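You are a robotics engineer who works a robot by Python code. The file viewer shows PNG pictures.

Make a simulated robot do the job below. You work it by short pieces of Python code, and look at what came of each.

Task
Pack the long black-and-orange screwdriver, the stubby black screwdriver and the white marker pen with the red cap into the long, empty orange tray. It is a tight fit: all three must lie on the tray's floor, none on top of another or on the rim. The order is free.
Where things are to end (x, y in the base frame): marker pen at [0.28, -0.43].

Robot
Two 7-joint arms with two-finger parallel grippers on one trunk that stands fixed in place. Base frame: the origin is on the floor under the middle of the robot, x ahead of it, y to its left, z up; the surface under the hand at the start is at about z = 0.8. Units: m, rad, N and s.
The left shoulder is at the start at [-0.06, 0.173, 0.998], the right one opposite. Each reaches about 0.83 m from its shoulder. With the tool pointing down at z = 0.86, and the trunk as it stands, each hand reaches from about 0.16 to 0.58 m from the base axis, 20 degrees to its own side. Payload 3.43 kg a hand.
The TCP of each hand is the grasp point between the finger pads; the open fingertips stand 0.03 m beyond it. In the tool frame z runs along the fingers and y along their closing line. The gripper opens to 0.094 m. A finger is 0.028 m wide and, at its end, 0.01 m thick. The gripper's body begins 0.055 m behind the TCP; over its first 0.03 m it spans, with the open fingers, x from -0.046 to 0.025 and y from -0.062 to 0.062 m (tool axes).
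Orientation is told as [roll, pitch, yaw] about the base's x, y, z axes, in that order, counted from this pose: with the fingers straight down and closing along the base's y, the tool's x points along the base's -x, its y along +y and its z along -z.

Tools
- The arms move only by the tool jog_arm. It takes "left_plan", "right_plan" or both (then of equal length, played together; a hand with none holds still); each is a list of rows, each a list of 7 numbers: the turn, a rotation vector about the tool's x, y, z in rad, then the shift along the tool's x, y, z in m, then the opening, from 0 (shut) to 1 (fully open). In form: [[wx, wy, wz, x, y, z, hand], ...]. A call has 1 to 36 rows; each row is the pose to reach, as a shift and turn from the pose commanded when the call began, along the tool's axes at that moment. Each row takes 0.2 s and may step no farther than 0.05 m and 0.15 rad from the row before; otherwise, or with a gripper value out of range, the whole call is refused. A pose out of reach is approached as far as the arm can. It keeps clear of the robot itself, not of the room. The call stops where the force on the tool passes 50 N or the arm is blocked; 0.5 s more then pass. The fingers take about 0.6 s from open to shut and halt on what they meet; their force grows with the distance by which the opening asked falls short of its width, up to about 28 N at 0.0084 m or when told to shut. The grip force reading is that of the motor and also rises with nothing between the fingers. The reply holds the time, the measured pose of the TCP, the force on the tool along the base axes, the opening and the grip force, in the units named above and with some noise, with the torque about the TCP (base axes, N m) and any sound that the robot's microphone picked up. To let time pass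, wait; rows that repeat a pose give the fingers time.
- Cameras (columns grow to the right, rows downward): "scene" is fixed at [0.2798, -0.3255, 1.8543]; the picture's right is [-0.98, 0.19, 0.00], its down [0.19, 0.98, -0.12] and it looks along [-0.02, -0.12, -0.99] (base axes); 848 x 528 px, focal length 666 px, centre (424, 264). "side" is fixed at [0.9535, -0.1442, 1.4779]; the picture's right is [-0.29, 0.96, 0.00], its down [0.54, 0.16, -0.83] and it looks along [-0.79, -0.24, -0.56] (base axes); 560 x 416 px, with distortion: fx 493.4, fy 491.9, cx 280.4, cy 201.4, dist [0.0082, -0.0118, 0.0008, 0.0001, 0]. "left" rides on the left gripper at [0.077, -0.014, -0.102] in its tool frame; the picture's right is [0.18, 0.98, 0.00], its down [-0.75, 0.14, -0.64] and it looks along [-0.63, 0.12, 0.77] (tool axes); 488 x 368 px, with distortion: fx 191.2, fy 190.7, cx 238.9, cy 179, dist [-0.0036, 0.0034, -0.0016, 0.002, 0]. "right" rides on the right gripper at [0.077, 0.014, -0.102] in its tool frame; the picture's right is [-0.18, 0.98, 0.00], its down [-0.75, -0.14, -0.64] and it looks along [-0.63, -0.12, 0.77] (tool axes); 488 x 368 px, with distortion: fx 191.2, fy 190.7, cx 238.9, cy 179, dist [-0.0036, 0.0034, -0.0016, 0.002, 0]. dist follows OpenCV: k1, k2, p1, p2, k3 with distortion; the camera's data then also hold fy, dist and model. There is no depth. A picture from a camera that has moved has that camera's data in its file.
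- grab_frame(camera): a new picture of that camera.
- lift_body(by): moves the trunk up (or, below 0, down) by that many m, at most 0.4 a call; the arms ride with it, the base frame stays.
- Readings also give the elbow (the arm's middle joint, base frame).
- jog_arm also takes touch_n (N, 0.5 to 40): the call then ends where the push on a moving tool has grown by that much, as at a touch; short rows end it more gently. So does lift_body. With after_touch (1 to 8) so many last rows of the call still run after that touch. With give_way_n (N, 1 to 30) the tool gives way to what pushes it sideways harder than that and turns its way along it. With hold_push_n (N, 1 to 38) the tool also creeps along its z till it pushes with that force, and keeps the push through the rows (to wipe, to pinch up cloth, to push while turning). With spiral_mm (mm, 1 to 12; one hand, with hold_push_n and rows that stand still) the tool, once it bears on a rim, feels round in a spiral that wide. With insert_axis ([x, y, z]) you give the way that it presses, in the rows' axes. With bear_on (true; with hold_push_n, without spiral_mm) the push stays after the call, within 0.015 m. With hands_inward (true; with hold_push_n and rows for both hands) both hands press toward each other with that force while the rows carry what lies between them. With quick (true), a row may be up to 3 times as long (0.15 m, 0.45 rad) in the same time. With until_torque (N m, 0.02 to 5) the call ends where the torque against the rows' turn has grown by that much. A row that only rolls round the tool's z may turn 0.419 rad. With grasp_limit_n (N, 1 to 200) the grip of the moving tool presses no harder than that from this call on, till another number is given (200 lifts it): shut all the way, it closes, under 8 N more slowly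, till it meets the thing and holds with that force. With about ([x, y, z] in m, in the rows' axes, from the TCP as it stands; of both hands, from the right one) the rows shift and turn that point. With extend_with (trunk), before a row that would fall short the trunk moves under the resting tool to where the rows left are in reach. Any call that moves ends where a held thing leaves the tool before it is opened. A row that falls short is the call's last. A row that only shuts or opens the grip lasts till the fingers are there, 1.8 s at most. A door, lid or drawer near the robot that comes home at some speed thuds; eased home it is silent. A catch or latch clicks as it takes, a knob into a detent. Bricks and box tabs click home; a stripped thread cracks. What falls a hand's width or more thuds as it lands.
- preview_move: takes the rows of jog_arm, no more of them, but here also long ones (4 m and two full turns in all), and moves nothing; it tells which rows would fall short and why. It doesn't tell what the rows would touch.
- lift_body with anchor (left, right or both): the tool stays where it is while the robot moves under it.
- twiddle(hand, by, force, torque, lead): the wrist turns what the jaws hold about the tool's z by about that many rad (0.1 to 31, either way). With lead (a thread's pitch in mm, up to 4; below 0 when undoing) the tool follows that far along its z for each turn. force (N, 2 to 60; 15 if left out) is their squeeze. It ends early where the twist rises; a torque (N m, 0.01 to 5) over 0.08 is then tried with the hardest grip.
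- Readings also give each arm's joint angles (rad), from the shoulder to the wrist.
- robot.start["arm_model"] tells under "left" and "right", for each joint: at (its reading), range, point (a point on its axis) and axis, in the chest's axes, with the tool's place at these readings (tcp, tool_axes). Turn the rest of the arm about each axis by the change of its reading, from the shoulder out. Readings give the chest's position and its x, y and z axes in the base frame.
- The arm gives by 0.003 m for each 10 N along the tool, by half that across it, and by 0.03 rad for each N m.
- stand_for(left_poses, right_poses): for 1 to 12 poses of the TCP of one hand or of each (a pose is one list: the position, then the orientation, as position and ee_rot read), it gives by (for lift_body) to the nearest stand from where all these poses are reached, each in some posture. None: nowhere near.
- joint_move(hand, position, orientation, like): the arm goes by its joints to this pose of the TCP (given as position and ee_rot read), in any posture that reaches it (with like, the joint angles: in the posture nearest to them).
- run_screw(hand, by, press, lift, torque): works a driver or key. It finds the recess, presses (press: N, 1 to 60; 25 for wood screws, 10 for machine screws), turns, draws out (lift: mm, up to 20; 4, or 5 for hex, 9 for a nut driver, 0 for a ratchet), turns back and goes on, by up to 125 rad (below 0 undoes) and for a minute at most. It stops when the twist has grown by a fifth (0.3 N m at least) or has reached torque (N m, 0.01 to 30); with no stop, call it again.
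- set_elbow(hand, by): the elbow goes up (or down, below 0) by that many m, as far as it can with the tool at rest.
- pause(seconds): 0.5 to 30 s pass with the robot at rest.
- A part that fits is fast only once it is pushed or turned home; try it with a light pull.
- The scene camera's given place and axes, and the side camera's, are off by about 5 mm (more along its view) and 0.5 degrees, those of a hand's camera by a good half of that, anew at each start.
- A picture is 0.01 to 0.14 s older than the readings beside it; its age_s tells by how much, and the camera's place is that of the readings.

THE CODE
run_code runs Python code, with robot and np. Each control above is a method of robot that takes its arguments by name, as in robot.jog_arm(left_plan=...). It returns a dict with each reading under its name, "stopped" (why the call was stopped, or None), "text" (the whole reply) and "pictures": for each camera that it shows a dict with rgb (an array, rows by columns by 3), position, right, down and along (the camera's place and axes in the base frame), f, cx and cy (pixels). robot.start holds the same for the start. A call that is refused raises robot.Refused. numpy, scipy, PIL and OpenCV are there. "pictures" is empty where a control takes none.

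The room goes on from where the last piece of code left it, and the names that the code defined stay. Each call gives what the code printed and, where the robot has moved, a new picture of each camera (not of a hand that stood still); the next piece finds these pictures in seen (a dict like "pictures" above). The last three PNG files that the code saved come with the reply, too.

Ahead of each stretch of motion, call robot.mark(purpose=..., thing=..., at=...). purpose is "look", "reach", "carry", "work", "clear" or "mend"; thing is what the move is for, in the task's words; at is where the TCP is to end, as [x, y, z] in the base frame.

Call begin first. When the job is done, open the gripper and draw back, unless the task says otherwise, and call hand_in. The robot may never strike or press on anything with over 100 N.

Request:
begin()

```text
The code runs in /workdir/runs/start0.
clock: 0.0
left_position: [0.2971, -0.006, 1.0877]
left_ee_rot: [0.002, -0.001, 0.001]
left_ft_force: [0.2, -0.2, -0.1]
left_ft_torque: [0.03, -0.02, -0.01]
left_gripper_width: 0.094
left_grasp_force: 0.0
left_joint angles: [-0.705, 0.284, 0.056, 1.527, -0.372, 1.473, 0.796]
left_elbow: [0.081, 0.2002, 1.2897]
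right_position: [0.0593, -0.5264, 1.0794]
right_ee_rot: [0.001, -0.002, -0.001]
right_ft_force: [0.1, 0.5, -0.2]
right_ft_torque: [0.06, -0.01, 0.01]
right_gripper_width: 0.0939
right_grasp_force: 0.1
right_joint angles: [0.888, -0.272, -0.262, 1.667, -0.073, 1.36, -1.178]
right_elbow: [-0.0548, -0.2505, 1.3125]
trunk travel left (down, up): [-0.275, 0.06]
chest position: [-0.0889, -0.0003, 1.0012]
chest axes: [[0.9891, 0.0002, -0.1472], [-0.0002, 1.0, 0.0], [0.1472, 0.0, 0.9891]]
at 0 s; pictures: scene, right, left, side
```

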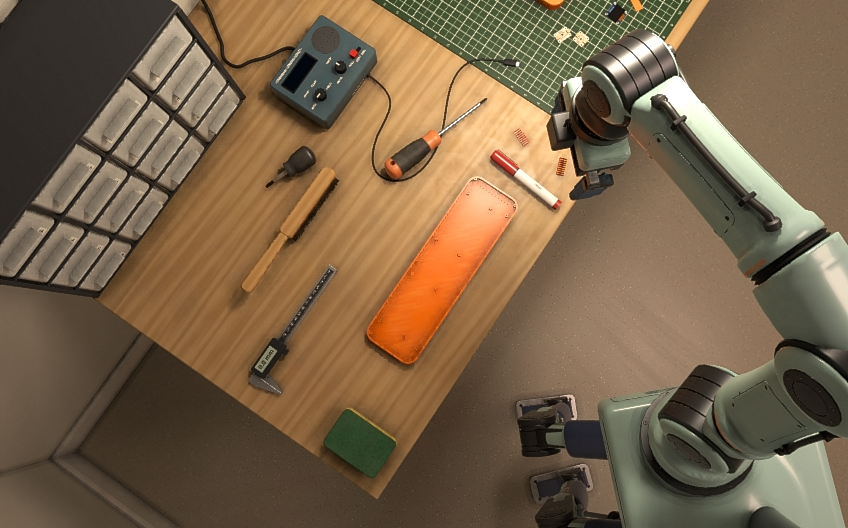

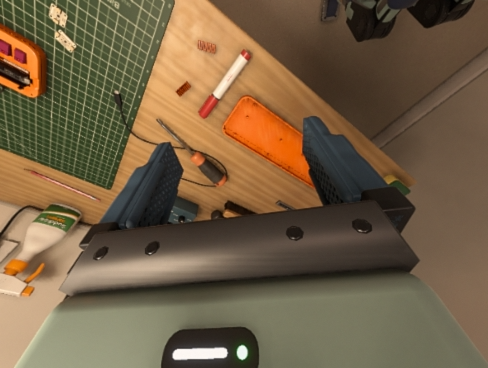

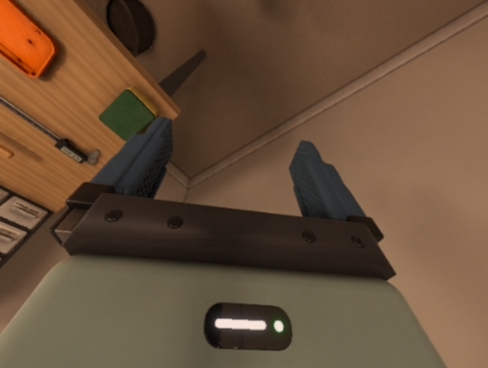

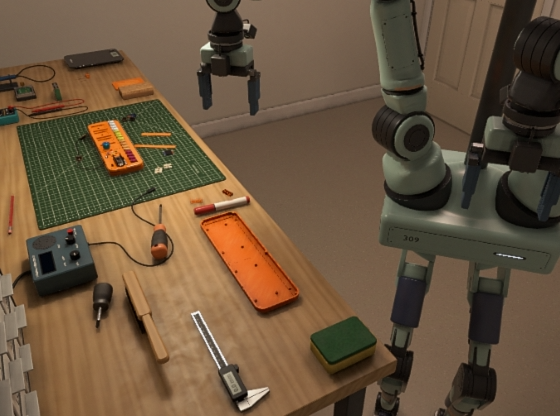

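```python
import numpy as np, cv2
from PIL import Image
P=robot.start['pictures']
for k,v in P.items():
    print(k,{a:(b if a!='rgb' else b.shape) for a,b in v.items()})
print({k:v for k,v in robot.start.items() if k not in('pictures','text')})
def crop(pic,x0,y0,x1,y1,s,name):
    im=Image.fromarray(pic['rgb'][y0:y1,x0:x1]).resize(((x1-x0)*s,(y1-y0)*s),Image.BICUBIC)
    im.save(name)
crop(P['scene'],340,70,600,380,4,'a.png')
crop(P['side'],70,170,330,350,5,'b.png')
crop(P['right'],130,20,330,230,5,'c.png')
```

```text
scene {'position': array([ 0.2798, -0.3255,  1.8543]), 'right': array([-0.9822,  0.1879,  0.    ]), 'down': array([ 0.1866,  0.9751, -0.1196]), 'along': array([-0.0225, -0.1174, -0.9928]), 'f': 666.4, 'cx': 424.0, 'cy': 264.0, 'age_s': 0.107, 'rgb': (528, 848, 3)}
right {'position': array([-0.0197, -0.5119,  1.1813]), 'right': array([1.846e-01, 9.828e-01, 8.000e-04]), 'down': array([ 0.7541, -0.1421,  0.6412]), 'along': array([ 0.6303, -0.1178, -0.7674]), 'f': 191.2, 'cx': 238.9, 'cy': 179.0, 'fy': 190.7, 'dist': array([-0.0036,  0.0034, -0.0016,  0.002 ,  0.    ]), 'model': 'radial', 'age_s': 0.099, 'rgb': (368, 488, 3)}
left {'position': array([ 0.2216, -0.0204,  1.1909]), 'right': array([-0.1835,  0.983 , -0.0012]), 'down': array([0.7537, 0.1415, 0.6417]), 'along': array([ 0.631 ,  0.1169, -0.7669]), 'f': 191.2, 'cx': 238.9, 'cy': 179.0, 'fy': 190.7, 'dist': array([-0.0036,  0.0034, -0.0016,  0.002 ,  0.    ]), 'model': 'radial', 'age_s': 0.105, 'rgb': (368, 488, 3)}
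side {'position': array([ 0.9535, -0.1442,  1.4779]), 'right': array([-0.2871,  0.9579,  0.    ]), 'down': array([ 0.5403,  0.1619, -0.8258]), 'along': array([-0.791 , -0.2371, -0.564 ]), 'f': 493.4, 'cx': 280.4, 'cy': 201.4, 'fy': 491.9, 'dist': array([ 0.0082, -0.0118,  0.0008,  0.0001,  0.    ]), 'model': 'radial', 'age_s': 0.106, 'rgb': (416, 560, 3)}
{'stopped': None, 'clock': 0.0, 'left_position': [0.2971, -0.006, 1.0877], 'left_ee_rot': [0.002, -0.001, 0.001], 'left_ft_force': [0.2, -0.2, -0.1], 'left_ft_torque': [0.03, -0.02, -0.01], 'left_gripper_width': 0.094, 'left_grasp_force': 0.0, 'left_joint angles': [-0.705, 0.284, 0.056, 1.527, -0.372, 1.473, 0.796], 'left_elbow': [0.081, 0.2002, 1.2897], 'right_position': [0.0593, -0.5264, 1.0794], 'right_ee_rot': [0.001, -0.002, -0.001], 'right_ft_force': [0.1, 0.5, -0.2], 'right_ft_torque': [0.06, -0.01, 0.01], 'right_gripper_width': 0.0939, 'right_grasp_force': 0.1, 'right_joint angles': [0.888, -0.272, -0.262, 1.667, -0.073, 1.36, -1.178], 'right_elbow': [-0.0548, -0.2505, 1.3125], 'trunk travel left (down, up)': [-0.275, 0.06], 'chest position': [-0.0889, -0.0003, 1.0012], 'chest axes': [[0.9891, 0.0002, -0.1472], [-0.0002, 1.0, 0.0], [0.1472, 0.0, 0.9891]], 'arm_model': {'left': {'at': [-0.70441, 0.28536, 0.05498, 1.52716, -0.37158, 1.47219, 0.79587], 'range': [[-2.25147, 2.25147], [-1.46608, 2.05949], [-2.56563, 2.56563], [0.03491, 2.56563], [-2.86234, 2.86234], [-2.00713, 2.00713], [-3.00197, 3.00197]], 'point': [[0.03, 0.1192, -0.1485], [0.03, 0.1734, 0.0], [0.0507, 0.1887, 0.0932], [0.1238, 0.1988, 0.3095], [0.1973, 0.1378, 0.3442], [0.3396, -0.0061, 0.3453], [0.3499, -0.0061, 0.276]], 'axis': [[0.0, 0.3429, 0.9394], [0.6476, 0.7158, -0.2613], [-0.2145, -0.1578, -0.9639], [0.6868, 0.6773, -0.2637], [-0.7032, 0.711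, -0.0052], [0.7067, 0.6997, 0.1045], [-0.1468, 0.0006, 0.9892]], 'slides': [False, False, False, False, False, False, False], 'tcp': [0.3697, -0.0062, 0.1425], 'tool_axes': [[-0.9892, 0.0, -0.1468], [0.0, 1.0, -0.0006], [0.1468, -0.0006, -0.9892]]}, 'right': {'at': [0.8889, -0.2721, -0.26093, 1.66627, -0.07365, 1.35944, -1.17862], 'range': [[-2.25147, 2.25147], [-1.46608, 2.05949], [-2.56563, 2.56563], [0.03491, 2.56563], [-2.86234, 2.86234], [-2.00713, 2.00713], [-3.00197, 3.00197]], 'point': [[0.03, -0.1192, -0.1485], [0.03, -0.1734, 0.0], [0.0136, -0.1864, 0.0944], [-0.0109, -0.2494, 0.3127], [0.0226, -0.3433, 0.3324], [0.1036, -0.5262, 0.3016], [0.1139, -0.5262, 0.2324]], 'axis': [[0.0, 0.3429, -0.9394], [0.7764, 0.592, 0.2161], [-0.1693, -0.1343, 0.9764], [0.9068, 0.3669, 0.2077], [0.4005, -0.9035, -0.1524], [0.914, 0.3822, 0.136], [0.1472, 0.0, -0.9891]], 'slides': [False, False, False, False, False, False, False], 'tcp': [0.1338, -0.5262, 0.0988], 'tool_axes': [[-0.9891, 0.0, -0.1472], [0.0, 1.0, 0.0], [0.1472, 0.0, -0.9891]]}}}
at 0 s; pictures: a.png, b.png, c.png
```

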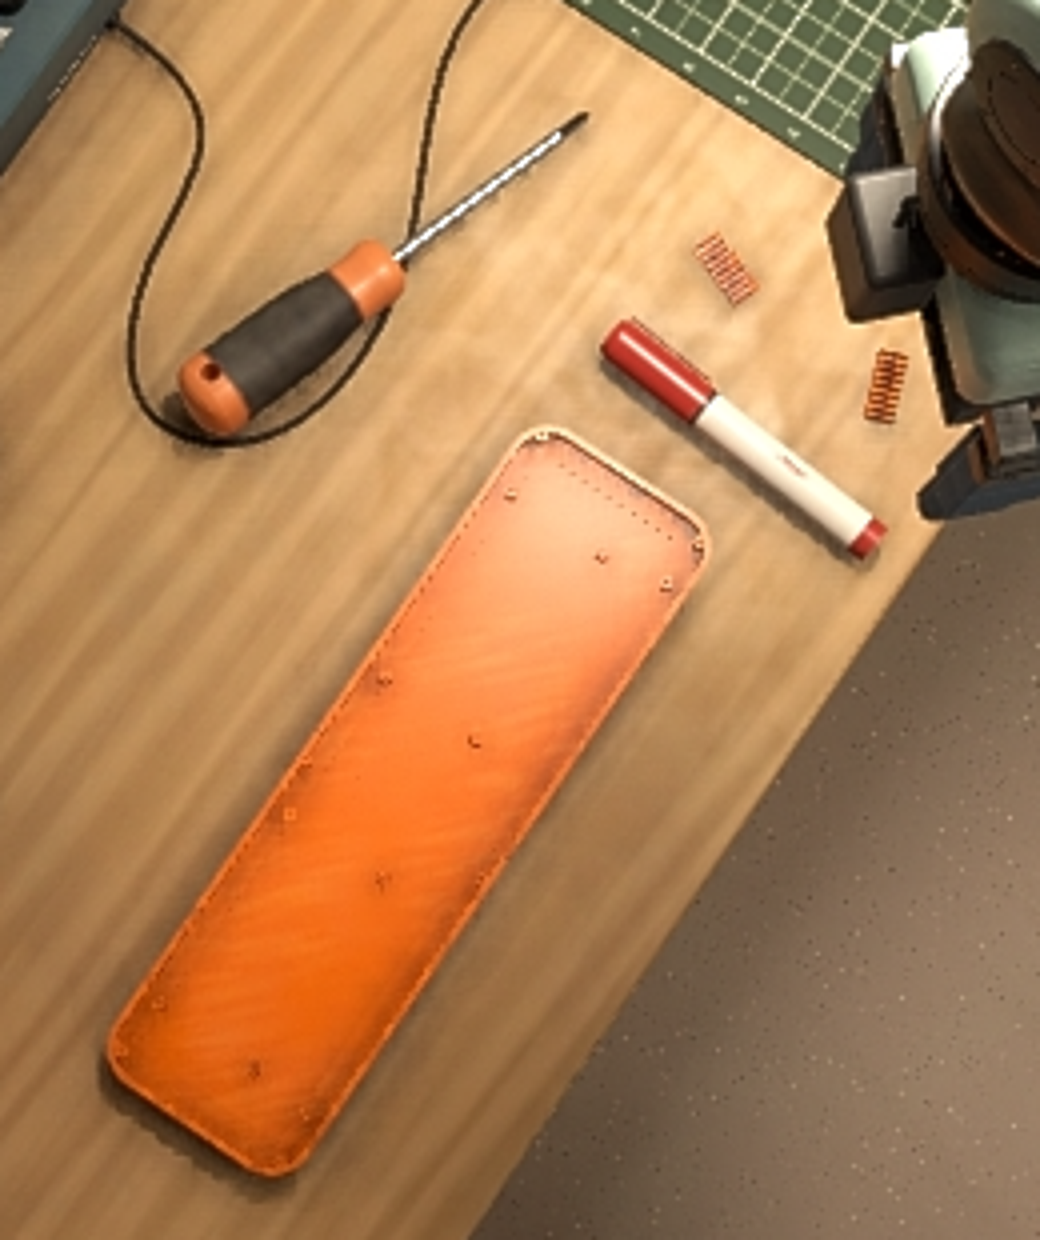

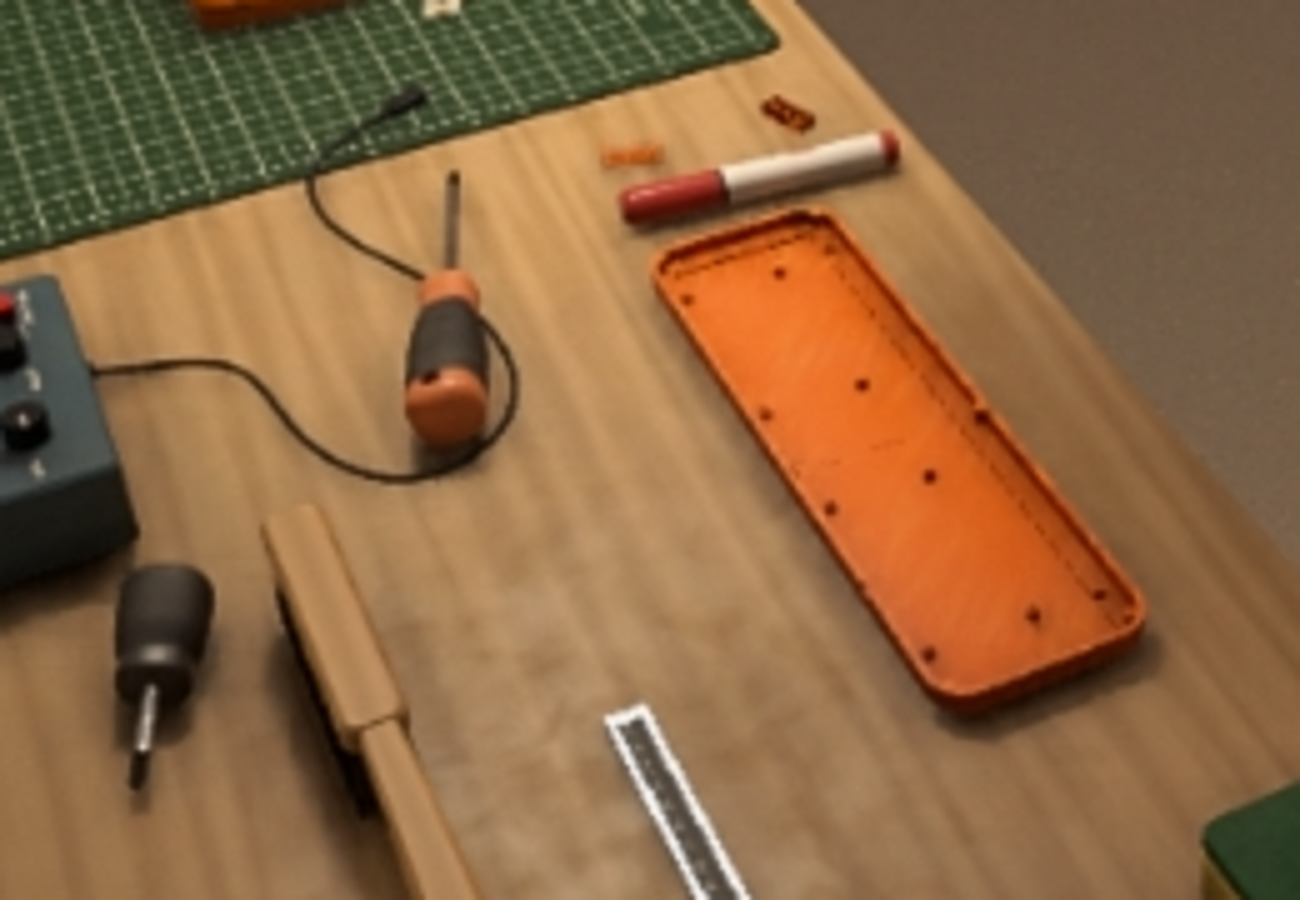

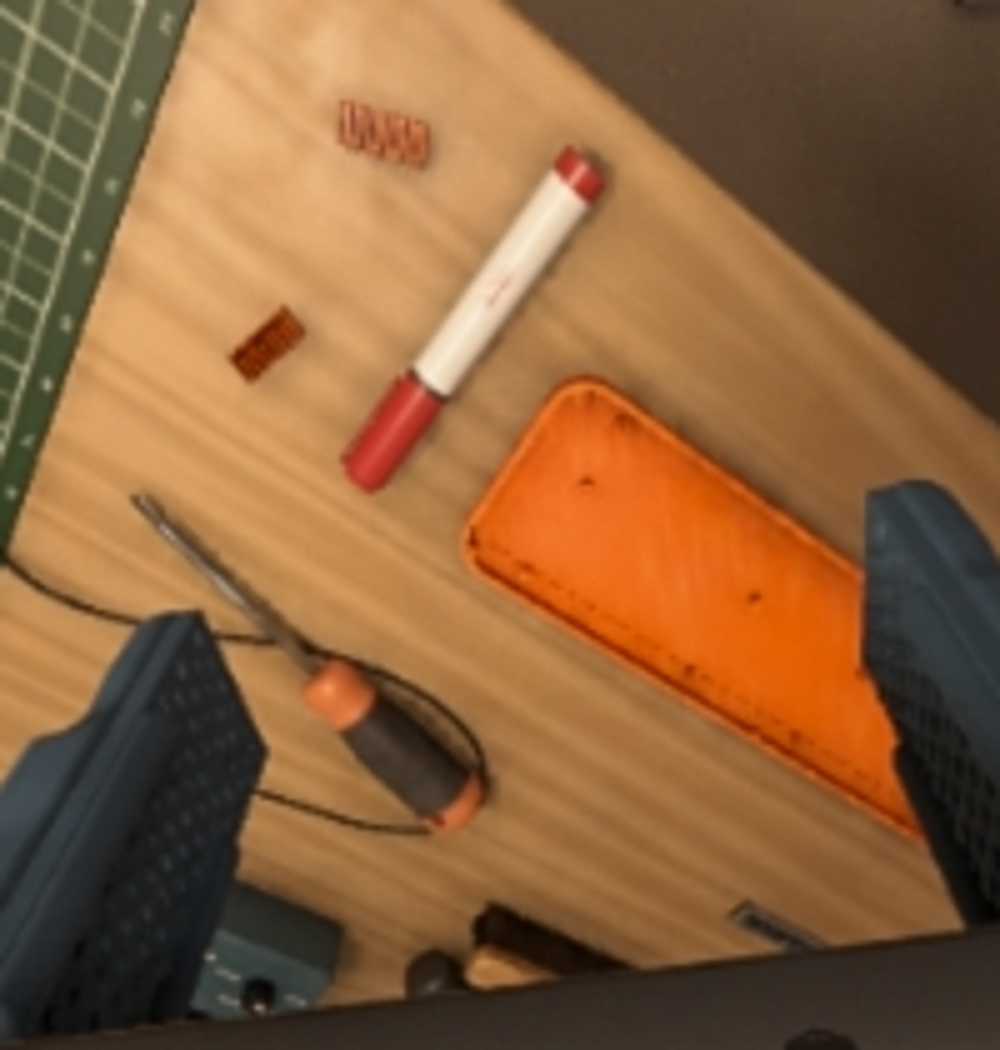

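```python
def ray(pic,u,v):
    f=pic['f'];fy=pic.get('fy',f)
    if 'dist' in pic:
        K=np.array([[f,0,pic['cx']],[0,fy,pic['cy']],[0,0,1]])
        x,y=cv2.undistortPoints(np.array([[[u,v]]],float),K,np.array(pic['dist']))[0,0]
    else: x,y=(u-pic['cx'])/f,(v-pic['cy'])/fy
    d=x*np.array(pic['right'])+y*np.array(pic['down'])+np.array(pic['along'])
    return np.array(pic['position']),d/np.linalg.norm(d)
def onz(pic,u,v,z):
    o,d=ray(pic,u,v);return o+d*(z-o[2])/d[2]
def proj(pic,X):
    X=np.atleast_2d(X)-np.array(pic['position'])
    c=np.stack([X@pic['right'],X@pic['down'],X@pic['along']],-1)
    x=c[:,0]/c[:,2];y=c[:,1]/c[:,2]
    if 'dist' in pic:
        k1,k2,p1,p2,k3=pic['dist'];r2=x*x+y*y
        g=1+k1*r2+k2*r2**2+k3*r2**3
        x,y=x*g+2*p1*x*y+p2*(r2+2*x*x),y*g+p1*(r2+2*y*y)+2*p2*x*y
    return np.stack([pic['cx']+pic['f']*x,pic['cy']+pic.get('fy',pic['f'])*y],-1)
def tri(obs):
    A=np.zeros((3,3));b=np.zeros(3);R=[]
    for pic,u,v in obs:
        o,d=ray(pic,u,v);M=np.eye(3)-np.outer(d,d);A+=M;b+=M@o;R.append((o,M))
    X=np.linalg.solve(A,b)
    return X,[round(float(np.linalg.norm(M@(X-o)))*1000,1) for o,M in R]
def cs(u,v):return (P['scene'],340+(u+.5)/4-.5,70+(v+.5)/4-.5)
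def cd(u,v):return (P['side'],70+(u+.5)/5-.5,170+(v+.5)/5-.5)
def cr(u,v):return (P['right'],130+(u+.5)/5-.5,20+(v+.5)/5-.5)
np.set_printoptions(precision=4,suppress=True)
pts={'tip':[cs(587,116),cd(454,173),cr(135,496)],
'capend':[cs(612,334),cd(624,205),cr(359,478)],
'penend':[cs(875,545),cd(897,147),cr(586,158)],
'capjoin':[cs(706,407),cd(722,187),cr(429,384)],
'boss1':[cs(601,557),cd(780,273),cr(587,483)],
'boss2':[cs(474,741),cd(862,385),cr(754,597)],
'boss3':[cs(382,881),cd(930,477)],
'boss4':[cs(254,1071),cd(1034,614)],
'comb1':[cs(727,268),cd(633,156),cr(266,344)],
'comb2':[cs(886,386),cd(789,113),cr(385,133)],
'hole':[cs(211,372),cd(430,377)],
}
for k,o in pts.items():
    print(k,*tri(o), ' scene+side',tri(o[:2])[0], (' scene+r',tri([o[0],o[2]])[0]) if len(o)>2 else '')
def ortho(pic,z,x0,x1,y0,y1,res=0.0005):
    xs=np.arange(x0,x1,res);ys=np.arange(y1,y0,-res)
    X,Y=np.meshgrid(xs,ys)
    uv=proj(pic,np.stack([X.ravel(),Y.ravel(),np.full(X.size,z)],-1)).astype(np.float32)
    return cv2.remap(pic['rgb'],uv[:,0].reshape(X.shape),uv[:,1].reshape(X.shape),cv2.INTER_CUBIC)
crop(P['scene'],240,120,360,260,8,'a.png')
```

```text
tip [ 0.1026 -0.7011  0.804 ] [3.2, 1.0, 3.9]  scene+side [ 0.105  -0.6979  0.806 ] (' scene+r', array([ 0.103 , -0.7024,  0.8023]))
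capend [ 0.1111 -0.608   0.8088] [3.6, 1.6, 3.9]  scene+side [ 0.1142 -0.6044  0.8126] (' scene+r', array([ 0.1123, -0.6105,  0.8015]))
penend [ 0.0239 -0.5037  0.8045] [3.5, 1.8, 3.3]  scene+side [ 0.028  -0.5007  0.8095] (' scene+r', array([ 0.0235, -0.5052,  0.7888]))
capjoin [ 0.0811 -0.5716  0.8068] [2.7, 1.5, 3.8]  scene+side [ 0.0826 -0.5689  0.8087] (' scene+r', array([ 0.0816, -0.5731,  0.8027]))
boss1 [ 0.1328 -0.5205  0.8024] [3.7, 1.7, 3.2]  scene+side [ 0.1362 -0.5174  0.8075] (' scene+r', array([ 0.1345, -0.5215,  0.7927]))
boss2 [ 0.1974 -0.4567  0.8024] [3.6, 2.0, 3.0]  scene+side [ 0.2005 -0.4541  0.808 ] (' scene+r', array([ 0.1998, -0.4567,  0.7939]))
boss3 [ 0.247  -0.407   0.8077] [1.4, 1.4]  scene+side [ 0.247  -0.407   0.8077] 
boss4 [ 0.3101 -0.3434  0.8089] [1.5, 1.5]  scene+side [ 0.3101 -0.3434  0.8089] 
comb1 [ 0.0586 -0.6288  0.799 ] [3.0, 1.6, 4.0]  scene+side [ 0.0609 -0.6256  0.8013] (' scene+r', array([ 0.059 , -0.6309,  0.7945]))
comb2 [ 0.0052 -0.5675  0.8012] [3.2, 1.2, 3.0]  scene+side [ 0.0088 -0.5646  0.8051] (' scene+r', array([ 0.0042, -0.5705,  0.7863]))
hole [ 0.2755 -0.6136  0.8339] [0.5, 0.5]  scene+side [ 0.2755 -0.6136  0.8339]
at 0 s; pictures: a.png
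```

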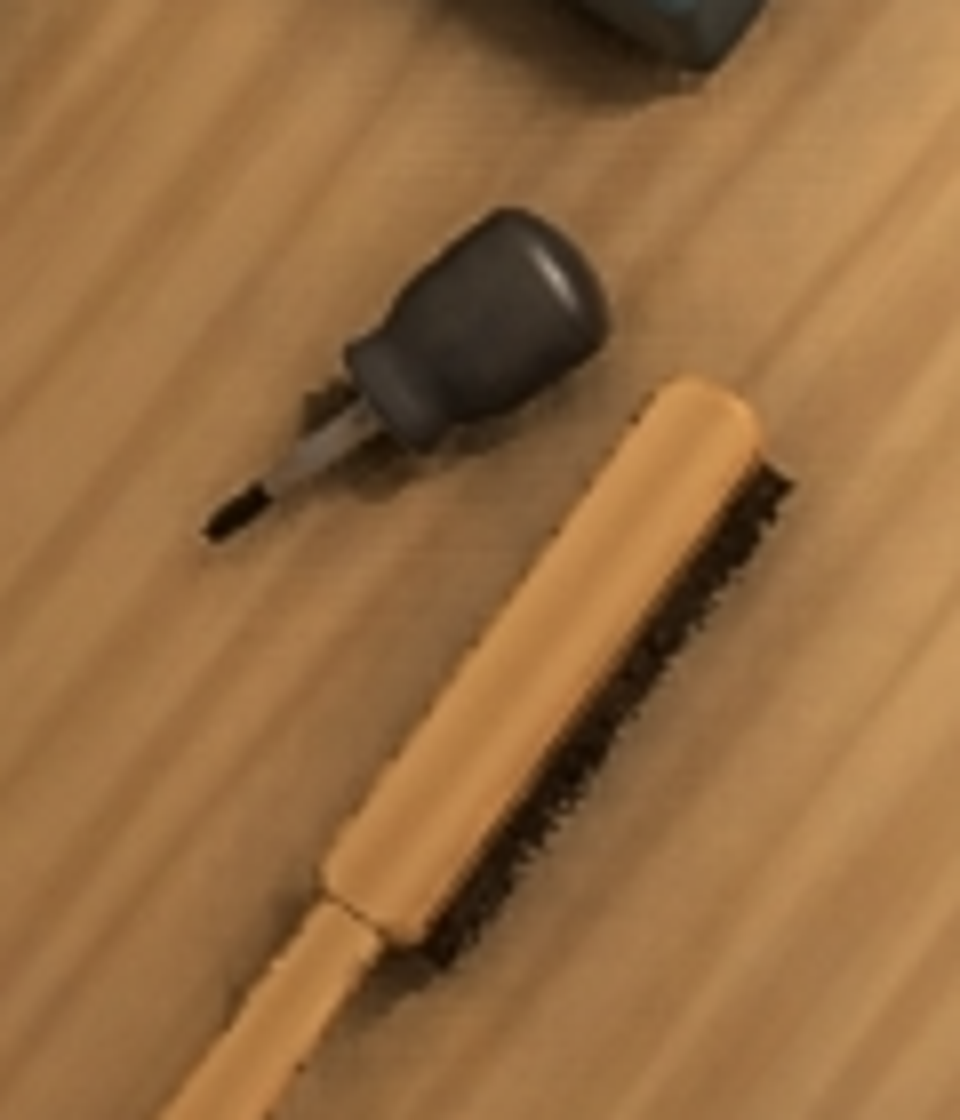

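```python
def orthoF(pic,z,c,ang,a0,a1,b0,b1,res=0.0003,grid=True):
    e1=np.array([np.cos(ang),np.sin(ang)]);e2=np.array([-e1[1],e1[0]])
    A,B=np.meshgrid(np.arange(a0,a1,res),np.arange(b1,b0,-res))
    XY=np.array(c)[None,:2]+A.ravel()[:,None]*e1+B.ravel()[:,None]*e2
    uv=proj(pic,np.c_[XY,np.full(len(XY),z)]).astype(np.float32)
    im=cv2.remap(pic['rgb'],uv[:,0].reshape(A.shape),uv[:,1].reshape(A.shape),cv2.INTER_CUBIC).copy()
    if grid:
        ov=im.copy()
        for k in range(int(np.ceil(a0/0.02)),int(a1/0.02)+1):
            x=int(round((k*0.02-a0)/res));cv2.line(ov,(x,0),(x,im.shape[0]),(0,255,255),1);cv2.putText(im,str(k*20),(x+2,12),0,0.4,(255,255,255),1);cv2.putText(ov,str(k*20),(x+2,12),0,0.4,(255,255,255),1)
        for k in range(int(np.ceil(b0/0.02)),int(b1/0.02)+1):
            y=int(round((b1-k*0.02)/res));cv2.line(ov,(0,y),(im.shape[1],y),(0,255,255),1);cv2.putText(im,str(k*20),(2,y-2),0,0.4,(255,255,255),1);cv2.putText(ov,str(k*20),(2,y-2),0,0.4,(255,255,255),1)
        im=cv2.addWeighted(im,0.7,ov,0.3,0)
    return im
def save(im,n):Image.fromarray(im).save(n)
# tray rim edges from scene
S=P['scene']
L1=onz(*cs(510,455),0.815);L2=onz(*cs(112,1035),0.815);R1=onz(*cs(706,572),0.815);R2=onz(*cs(302,1160),0.815)
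print(L1,L2,R1,R2, np.degrees(np.arctan2(*(L2-L1)[1::-1])),np.degrees(np.arctan2(*(R2-R1)[1::-1])))
c=(L1+L2+R1+R2)/4;ang=np.arctan2(*(L2-L1+R2-R1)[1::-1]);print(c,np.degrees(ang))
ims=[orthoF(P[k],0.815,c,ang,-0.2,0.18,-0.06,0.06) for k in('scene','side','right')]
save(np.vstack(ims),'a.png')
save(orthoF(S,0.815,[0,0],0,-0.02,0.56,-0.76,-0.28,0.0005),'b.png')
```

```text
[ 0.1644 -0.5626  0.815 ] [ 0.3612 -0.366   0.815 ] [ 0.0974 -0.5015  0.815 ] [ 0.2977 -0.3049  0.815 ] 44.98610191052921 44.469738299669785
[ 0.2301 -0.4338  0.815 ] 44.72676354280204
at 0 s; pictures: a.png, b.png
```

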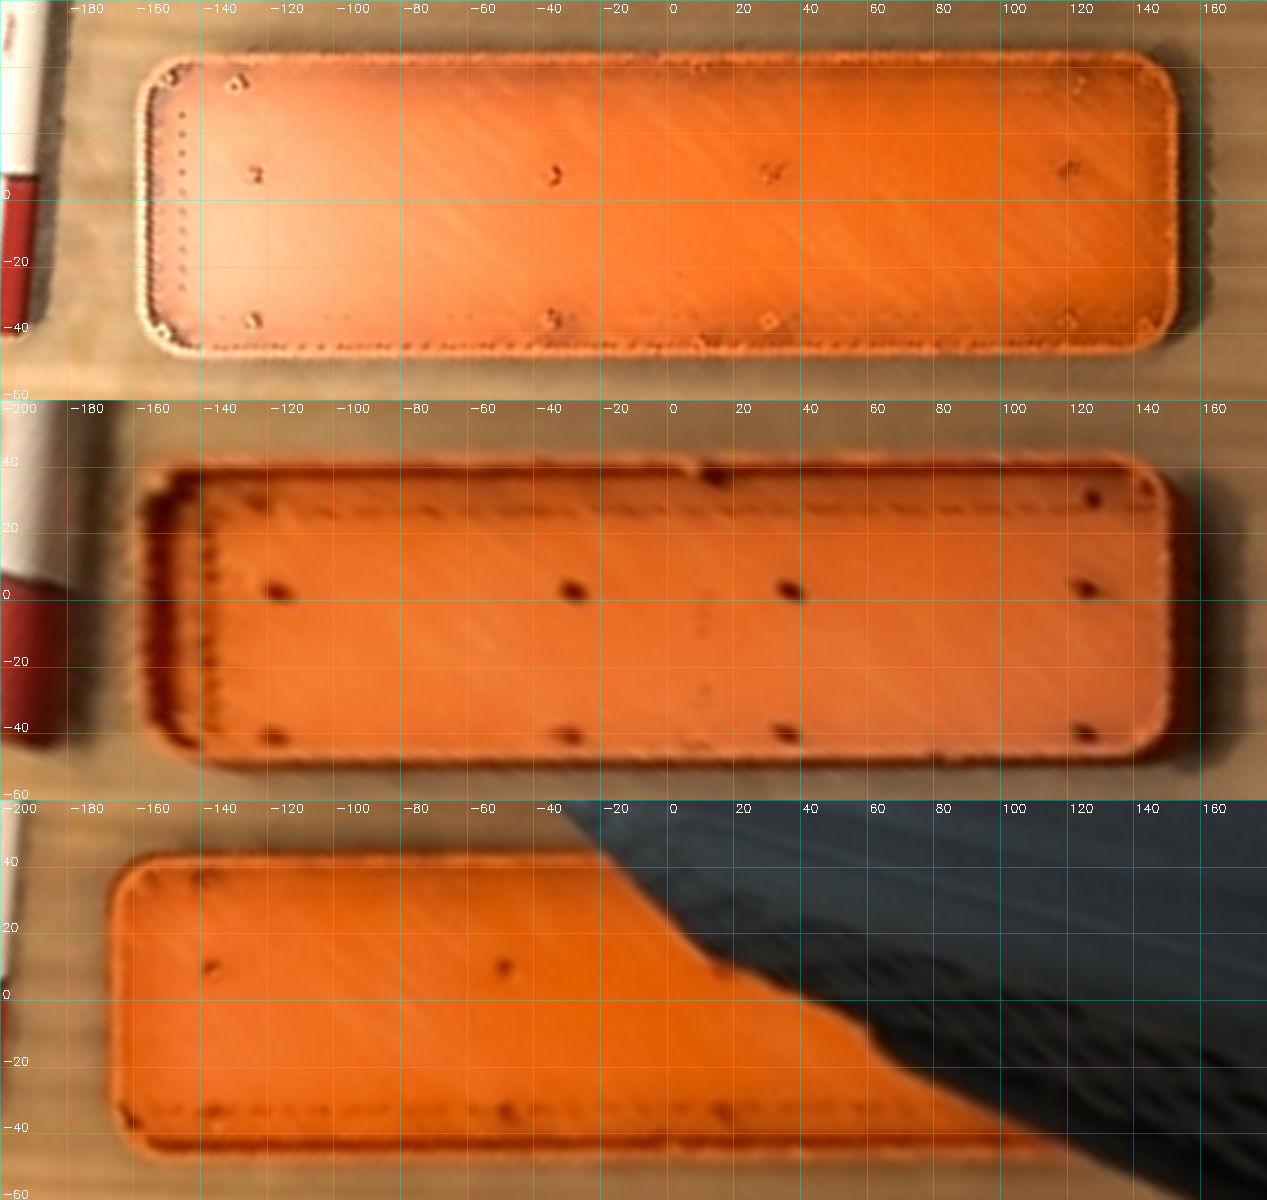

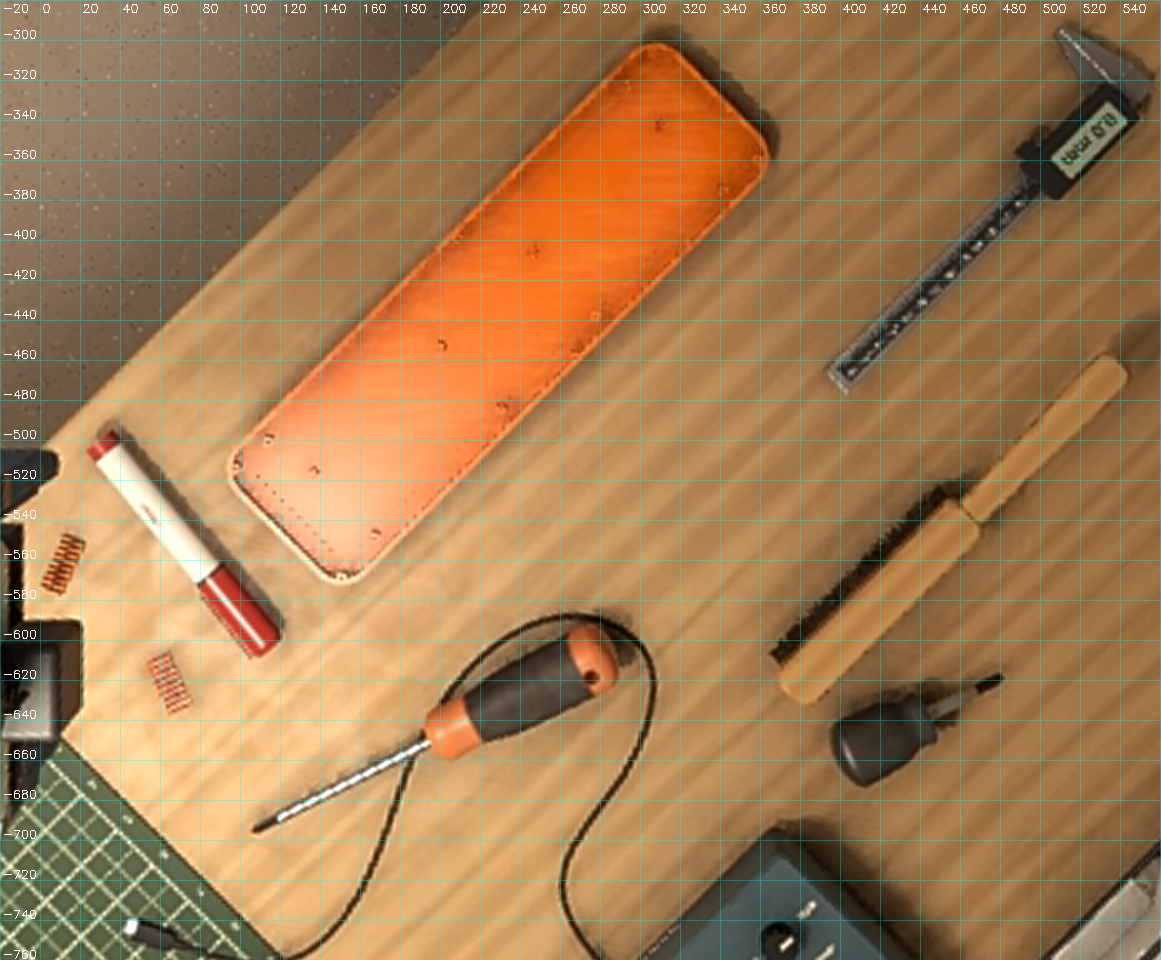

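```python
from scipy.spatial.transform import Rotation as Rot
R0=np.diag([-1.,1,-1])
def Rof(e):return Rot.from_euler('xyz',e).as_matrix()@R0
def Eof(R):return Rot.from_matrix(R@R0.T).as_euler('xyz')
rad=np.radians
poses={'pen':[0.068,-0.558,0.833,0,0,rad(-50)],'penT':[0.27,-0.425,0.836,0,0,rad(45)],
'long':[0.24,-0.632,0.84,0,0,rad(25.6)],'longT':[0.27,-0.365,0.845,0,0,rad(45)],
'stub':[0.415,-0.655,0.835,0,0,rad(24)],'stubT':[0.155,-0.52,0.84,0,0,rad(45)]}
for k,p in poses.items():
    r=robot.stand_for(right_poses=[p]);print(k,r['text'])
print(robot.stand_for(right_poses=list(poses.values()))['text'])
hi=[[p[0],p[1],p[2]+0.07]+p[3:] for p in poses.values()]
print(robot.stand_for(right_poses=list(poses.values())+hi)['text'])
def row(p0,R_0,p,R,g):
    return list(Rot.from_matrix(R_0.T@R).as_rotvec())+list(R_0.T@(np.array(p)-p0))+[g]
p0=np.array(robot.start['right_position']);Rs=Rof(robot.start['right_ee_rot'])
for k,p in poses.items():
    print(k,robot.preview_move(right_plan=[row(p0,Rs,p[:3],Rof(p[3:]),1)])['text'])
```

```text
pen by: 0.0
penT by: 0.0
long by: 0.0
longT by: 0.0
stub by: None
stubT by: 0.0
by: None
by: None
pen every row is in reach
penT every row is in reach
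long every row is in reach
longT every row is in reach
stub right hand would fall short: row 1 (row 1: the arm is stretched; short by 0.074 m and 0.07 rad; no clear posture reaches the last pose from here; it does with the tool turned by [-0.471, -0.209, 0.0] rad about the base axes; with extend_with the robot looks for a place from which the rows are in reach)
stubT every row is in reach
at 0 s; pictures: scene, side
```

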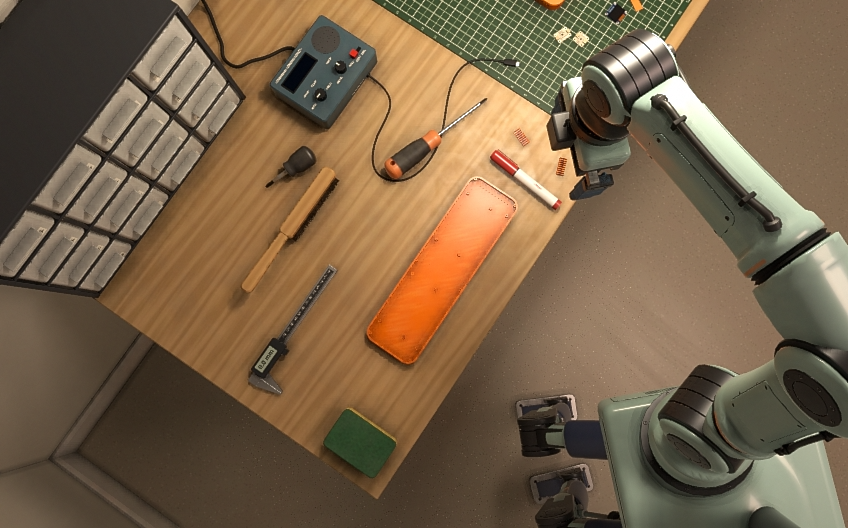

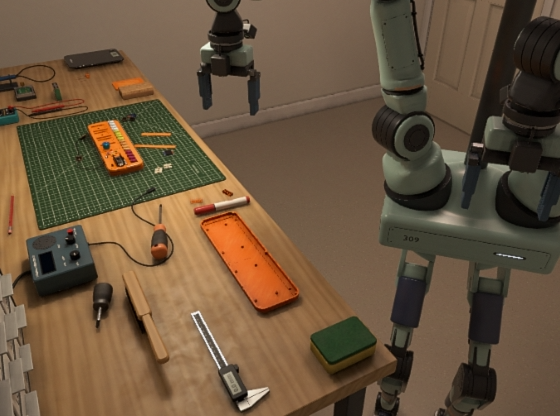

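```python
def Rlean(yaw,roll,pitch):
    # roll about horizontal axis along yaw dir, pitch about closing line
    return Rot.from_euler('z',yaw,degrees=True).as_matrix()@Rot.from_euler('x',roll,degrees=True).as_matrix()@Rot.from_euler('y',pitch,degrees=True).as_matrix()@R0
ctr=np.array([0.415,-0.655,0.8175])
for roll in (0,-10,-15,-20,-25,-30):
  out=[]
  for pitch in (0,-10,-20,-30,-40):
    R=Rlean(24,roll,pitch);p=ctr-R[:,2]*0.018
    r=robot.stand_for(right_poses=[list(p)+list(Eof(R))])
    out.append(r['text'])
  print(roll,out)
print(Rlean(24,-20,-20)[:,2])
crop(P['side'],70,255,180,375,8,'a.png')
```

```text
0 ['by: None', 'by: None', 'by: None', 'by: None', 'by: None']
-10 ['by: None', 'by: None', 'by: None', 'by: None', 'by: None']
-15 ['by: None', 'by: None', 'by: None', 'by: None', 'by: None']
-20 ['by: None', 'by: None', 'by: 0.0', 'by: 0.0', 'by: 0.0']
-25 ['by: 0.0', 'by: 0.0', 'by: 0.0', 'by: 0.0', 'by: 0.0']
-30 ['by: 0.0', 'by: 0.0', 'by: 0.0', 'by: 0.0', 'by: 0.0']
[ 0.4432 -0.1545 -0.883 ]
at 0 s; pictures: scene, side, a.png
```

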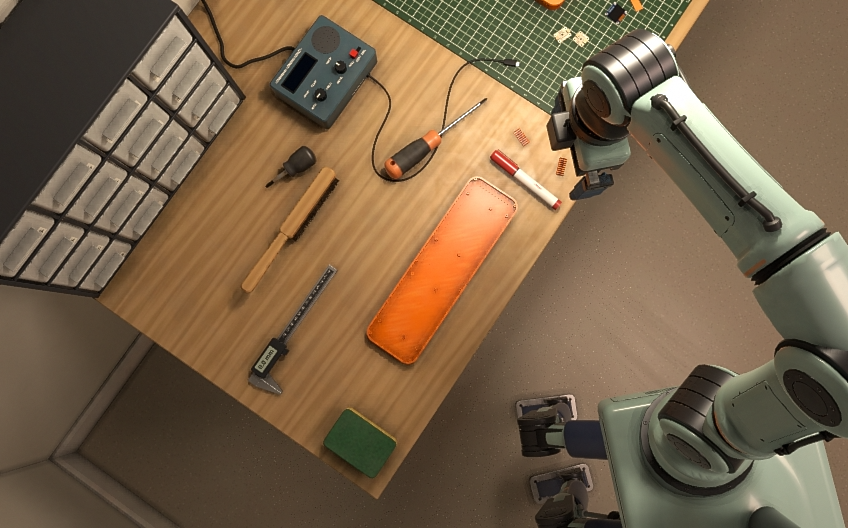

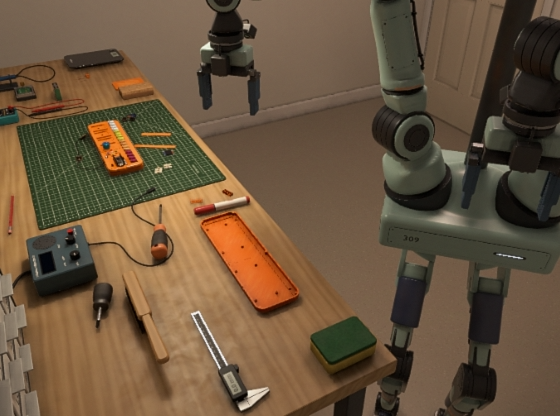

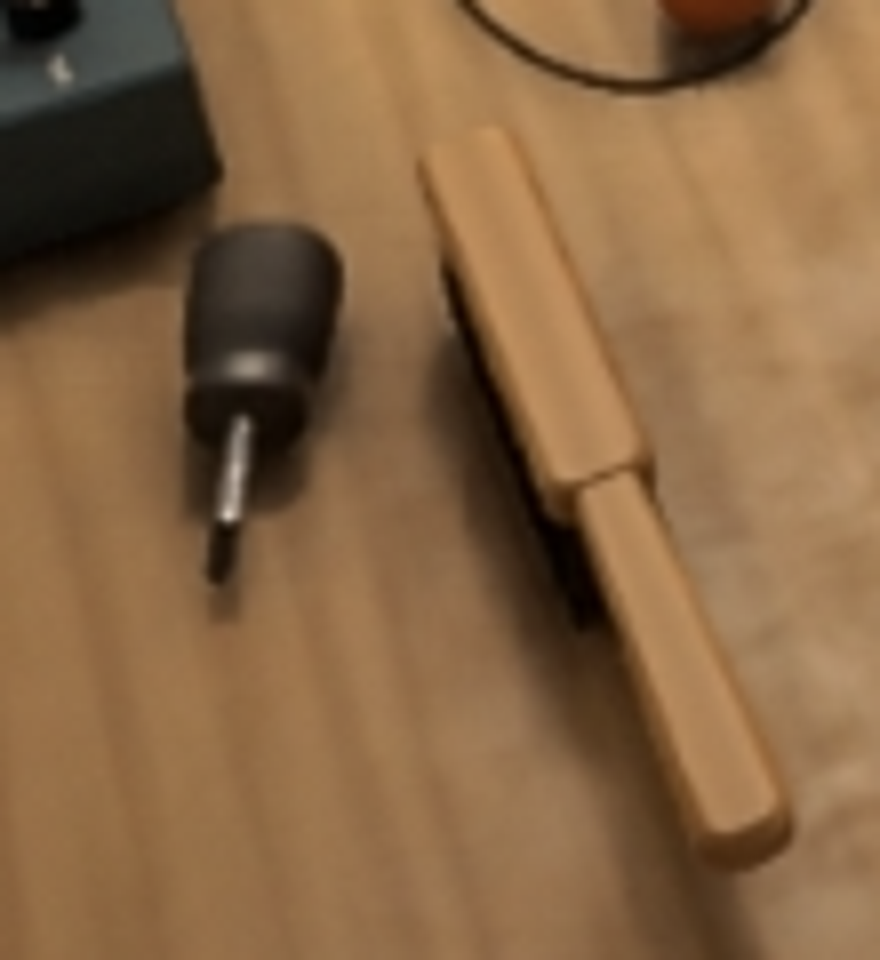

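```python
from scipy.spatial.transform import Slerp
from scipy.interpolate import PchipInterpolator
class St:pass
C=St();C.p=np.array(robot.start['right_position']);C.R=Rof([0,0,0]);C.g=1.0
LOG=[]
def plan(wps,v=0.032,w=0.11,nmin=3,hold=0):
    # wps: list of (p,R,g); smooth path through them, eased at both ends
    ps=np.array([C.p]+[np.array(x[0],float) for x in wps]);Rs=[C.R]+[x[1] for x in wps];gs=np.array([C.g]+[x[2] for x in wps])
    rv=np.array([Rot.from_matrix(C.R.T@R).as_rotvec() for R in Rs])
    seg=[max(np.linalg.norm(ps[i+1]-ps[i])/v,np.linalg.norm(Rot.from_matrix(Rs[i].T@Rs[i+1]).as_rotvec())/w,1e-3) for i in range(len(wps))]
    s=np.r_[0,np.cumsum(seg)]
    f=PchipInterpolator(s,np.c_[ps,rv,gs])
    n=max(nmin,int(np.ceil(s[-1]*1.15))+1)
    while True:
        t=np.arange(1,n+1)/n
        k=min(0.35,2.0/n)
        u=np.where(t<k,t*t/(2*k),np.where(t>1-k,(1-k)-(1-t)**2/(2*k),t-k/2))/(1-k)
        Q=f(u*s[-1])
        rows=[list(q[3:6])+list(C.R.T@(q[:3]-C.p))+[float(np.clip(q[6],0,1))] for q in Q]
        A=np.array([[0]*7]+rows)
        dr=[np.linalg.norm((Rot.from_rotvec(A[i,:3]).inv()*Rot.from_rotvec(A[i+1,:3])).as_rotvec()) for i in range(n)]
        if np.linalg.norm(np.diff(A[:,3:6],axis=0),axis=1).max()<0.048 and max(dr)<0.145 and np.linalg.norm(np.diff(A[:,:3],axis=0),axis=1).max()<0.148:break
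        n+=1
    return [[float(x) for x in r] for r in rows]+[[float(x) for x in rows[-1]]]*hold
def show(r):
    print('stopped',r['stopped'],'| p',r['right_position'],'rot',np.degrees(r['right_ee_rot']).round(1),'F',r['right_ft_force'],'T',r['right_ft_torque'],'w',r['right_gripper_width'],'gf',r['right_grasp_force'],'q',r['right_joint angles'],'t',r['clock'])
    for l in r['text'].split('\n'):
        if not l.startswith(('left_','right_','clock','chest','trunk')):print('  >',l)
def go(wps,v=0.032,w=0.11,nmin=3,hold=0,**kw):
    rows=plan(wps,v,w,nmin,hold)
    r=robot.jog_arm(right_plan=rows,**kw)
    if r['stopped'] is None:C.p=np.array(wps[-1][0],float);C.R=wps[-1][1]
    else:C.p=np.array(r['right_position']);C.R=Rof(r['right_ee_rot'])
    C.g=wps[-1][2];LOG.append(r);show(r);return r
def Ry(d):return Rof([0,0,rad(d)])
tgt=[0.068,-0.557,0.915]
wp=[(tgt,Ry(-50),0.42)]
print(robot.preview_move(right_plan=plan(wp))['text'])
robot.mark(purpose='reach',thing='white marker pen with the red cap',at=tgt)
r=go(wp)
V1={k:robot.grab_frame(camera=k)['pictures'][k] for k in('right',)}
crop(V1['right'],80,0,420,260,4,'a.png')
```

```text
every row is in reach
stopped None | p [0.0651, -0.5561, 0.9161] rot [ -0.2   0.1 -50. ] F [-0.6, 0.9, 0.1] T [0.0, -0.01, -0.01] w 0.0393 gf 0.0 q [0.97, 0.0, -0.272, 1.888, 0.035, 0.878, -0.412] t 3.0
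  > right joints allow a turn about the tool's z of: [3.316, -2.443]
at 3 s; pictures: scene, right, side, a.png
```

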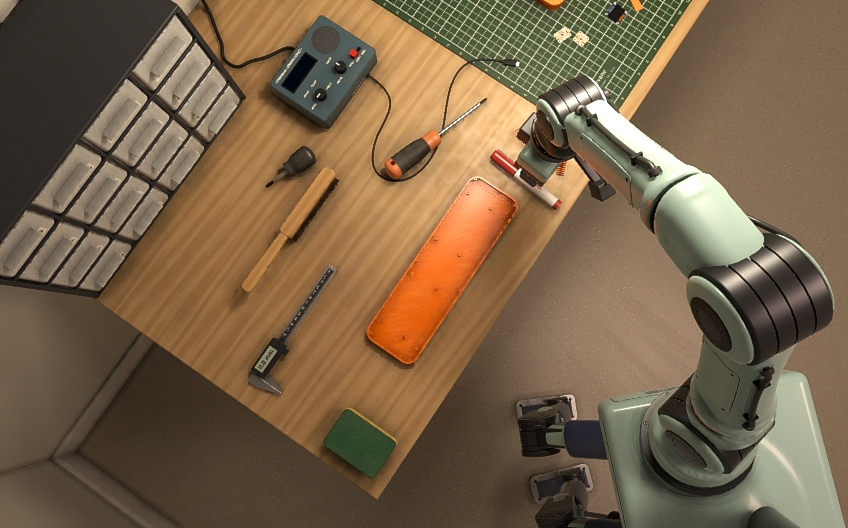

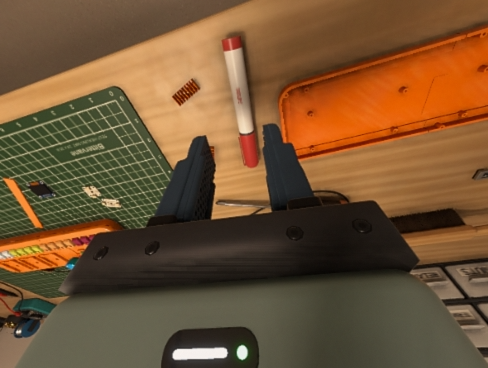

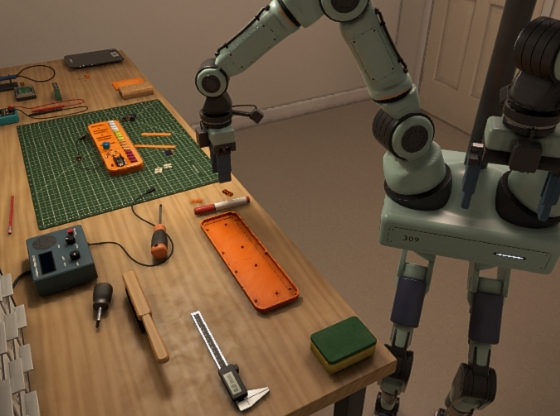

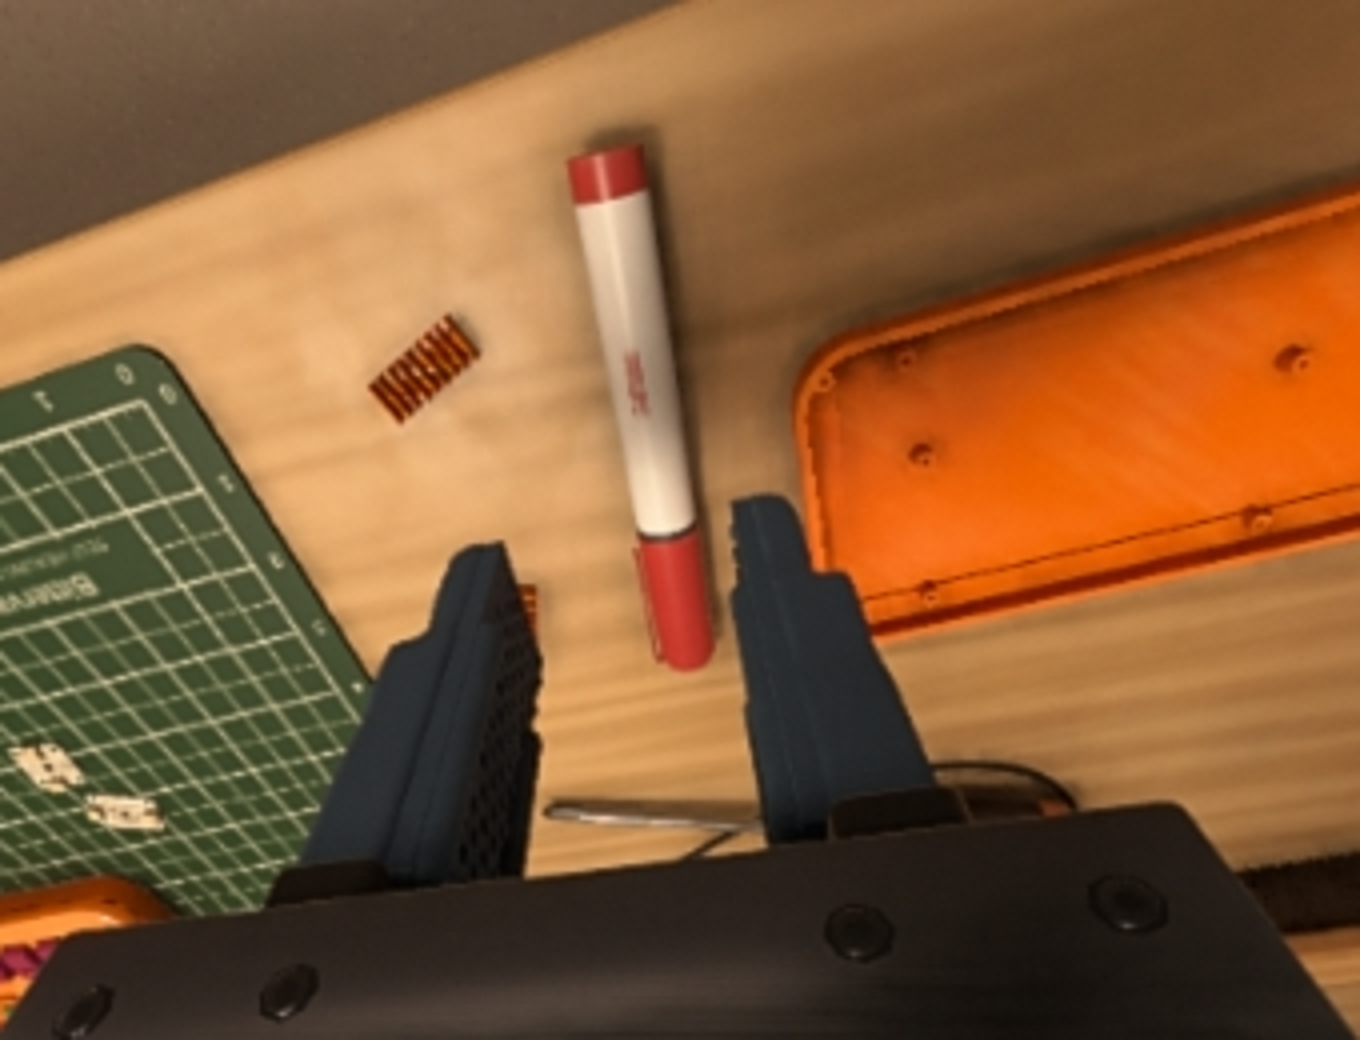

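```python
for i in range(4):
    g=robot.grab_frame(camera='right');pp=g['pictures']['right']
    print(pp['position'],pp['right'],pp['along'],g.get('right_position'),g.get('right_ee_rot'))
print(g['text'])
V1=g['pictures']['right'];V0=P['right']
ims=[orthoF(p,0.80,[0,0],0,-0.14,0.30,-0.80,-0.40,0.0007) for p in (V0,V1,P['scene'],P['side'])]
save(np.vstack([np.hstack(ims[:2]),np.hstack(ims[2:])]),'a.png')
crop(V1,260,10,488,180,6,'b.png')
```

```text
[ 0.0278 -0.4886  1.0159] [ 0.8721  0.4894 -0.0038] [ 0.3099 -0.5583 -0.7696] None None
[ 0.0278 -0.4886  1.0159] [ 0.8721  0.4894 -0.0038] [ 0.3099 -0.5583 -0.7696] None None
[ 0.0278 -0.4886  1.0159] [ 0.8721  0.4894 -0.0038] [ 0.3099 -0.5583 -0.7696] None None
[ 0.0278 -0.4886  1.0159] [ 0.8721  0.4894 -0.0038] [ 0.3099 -0.5583 -0.7696] None None
taken
at 3 s; pictures: a.png, b.png
```

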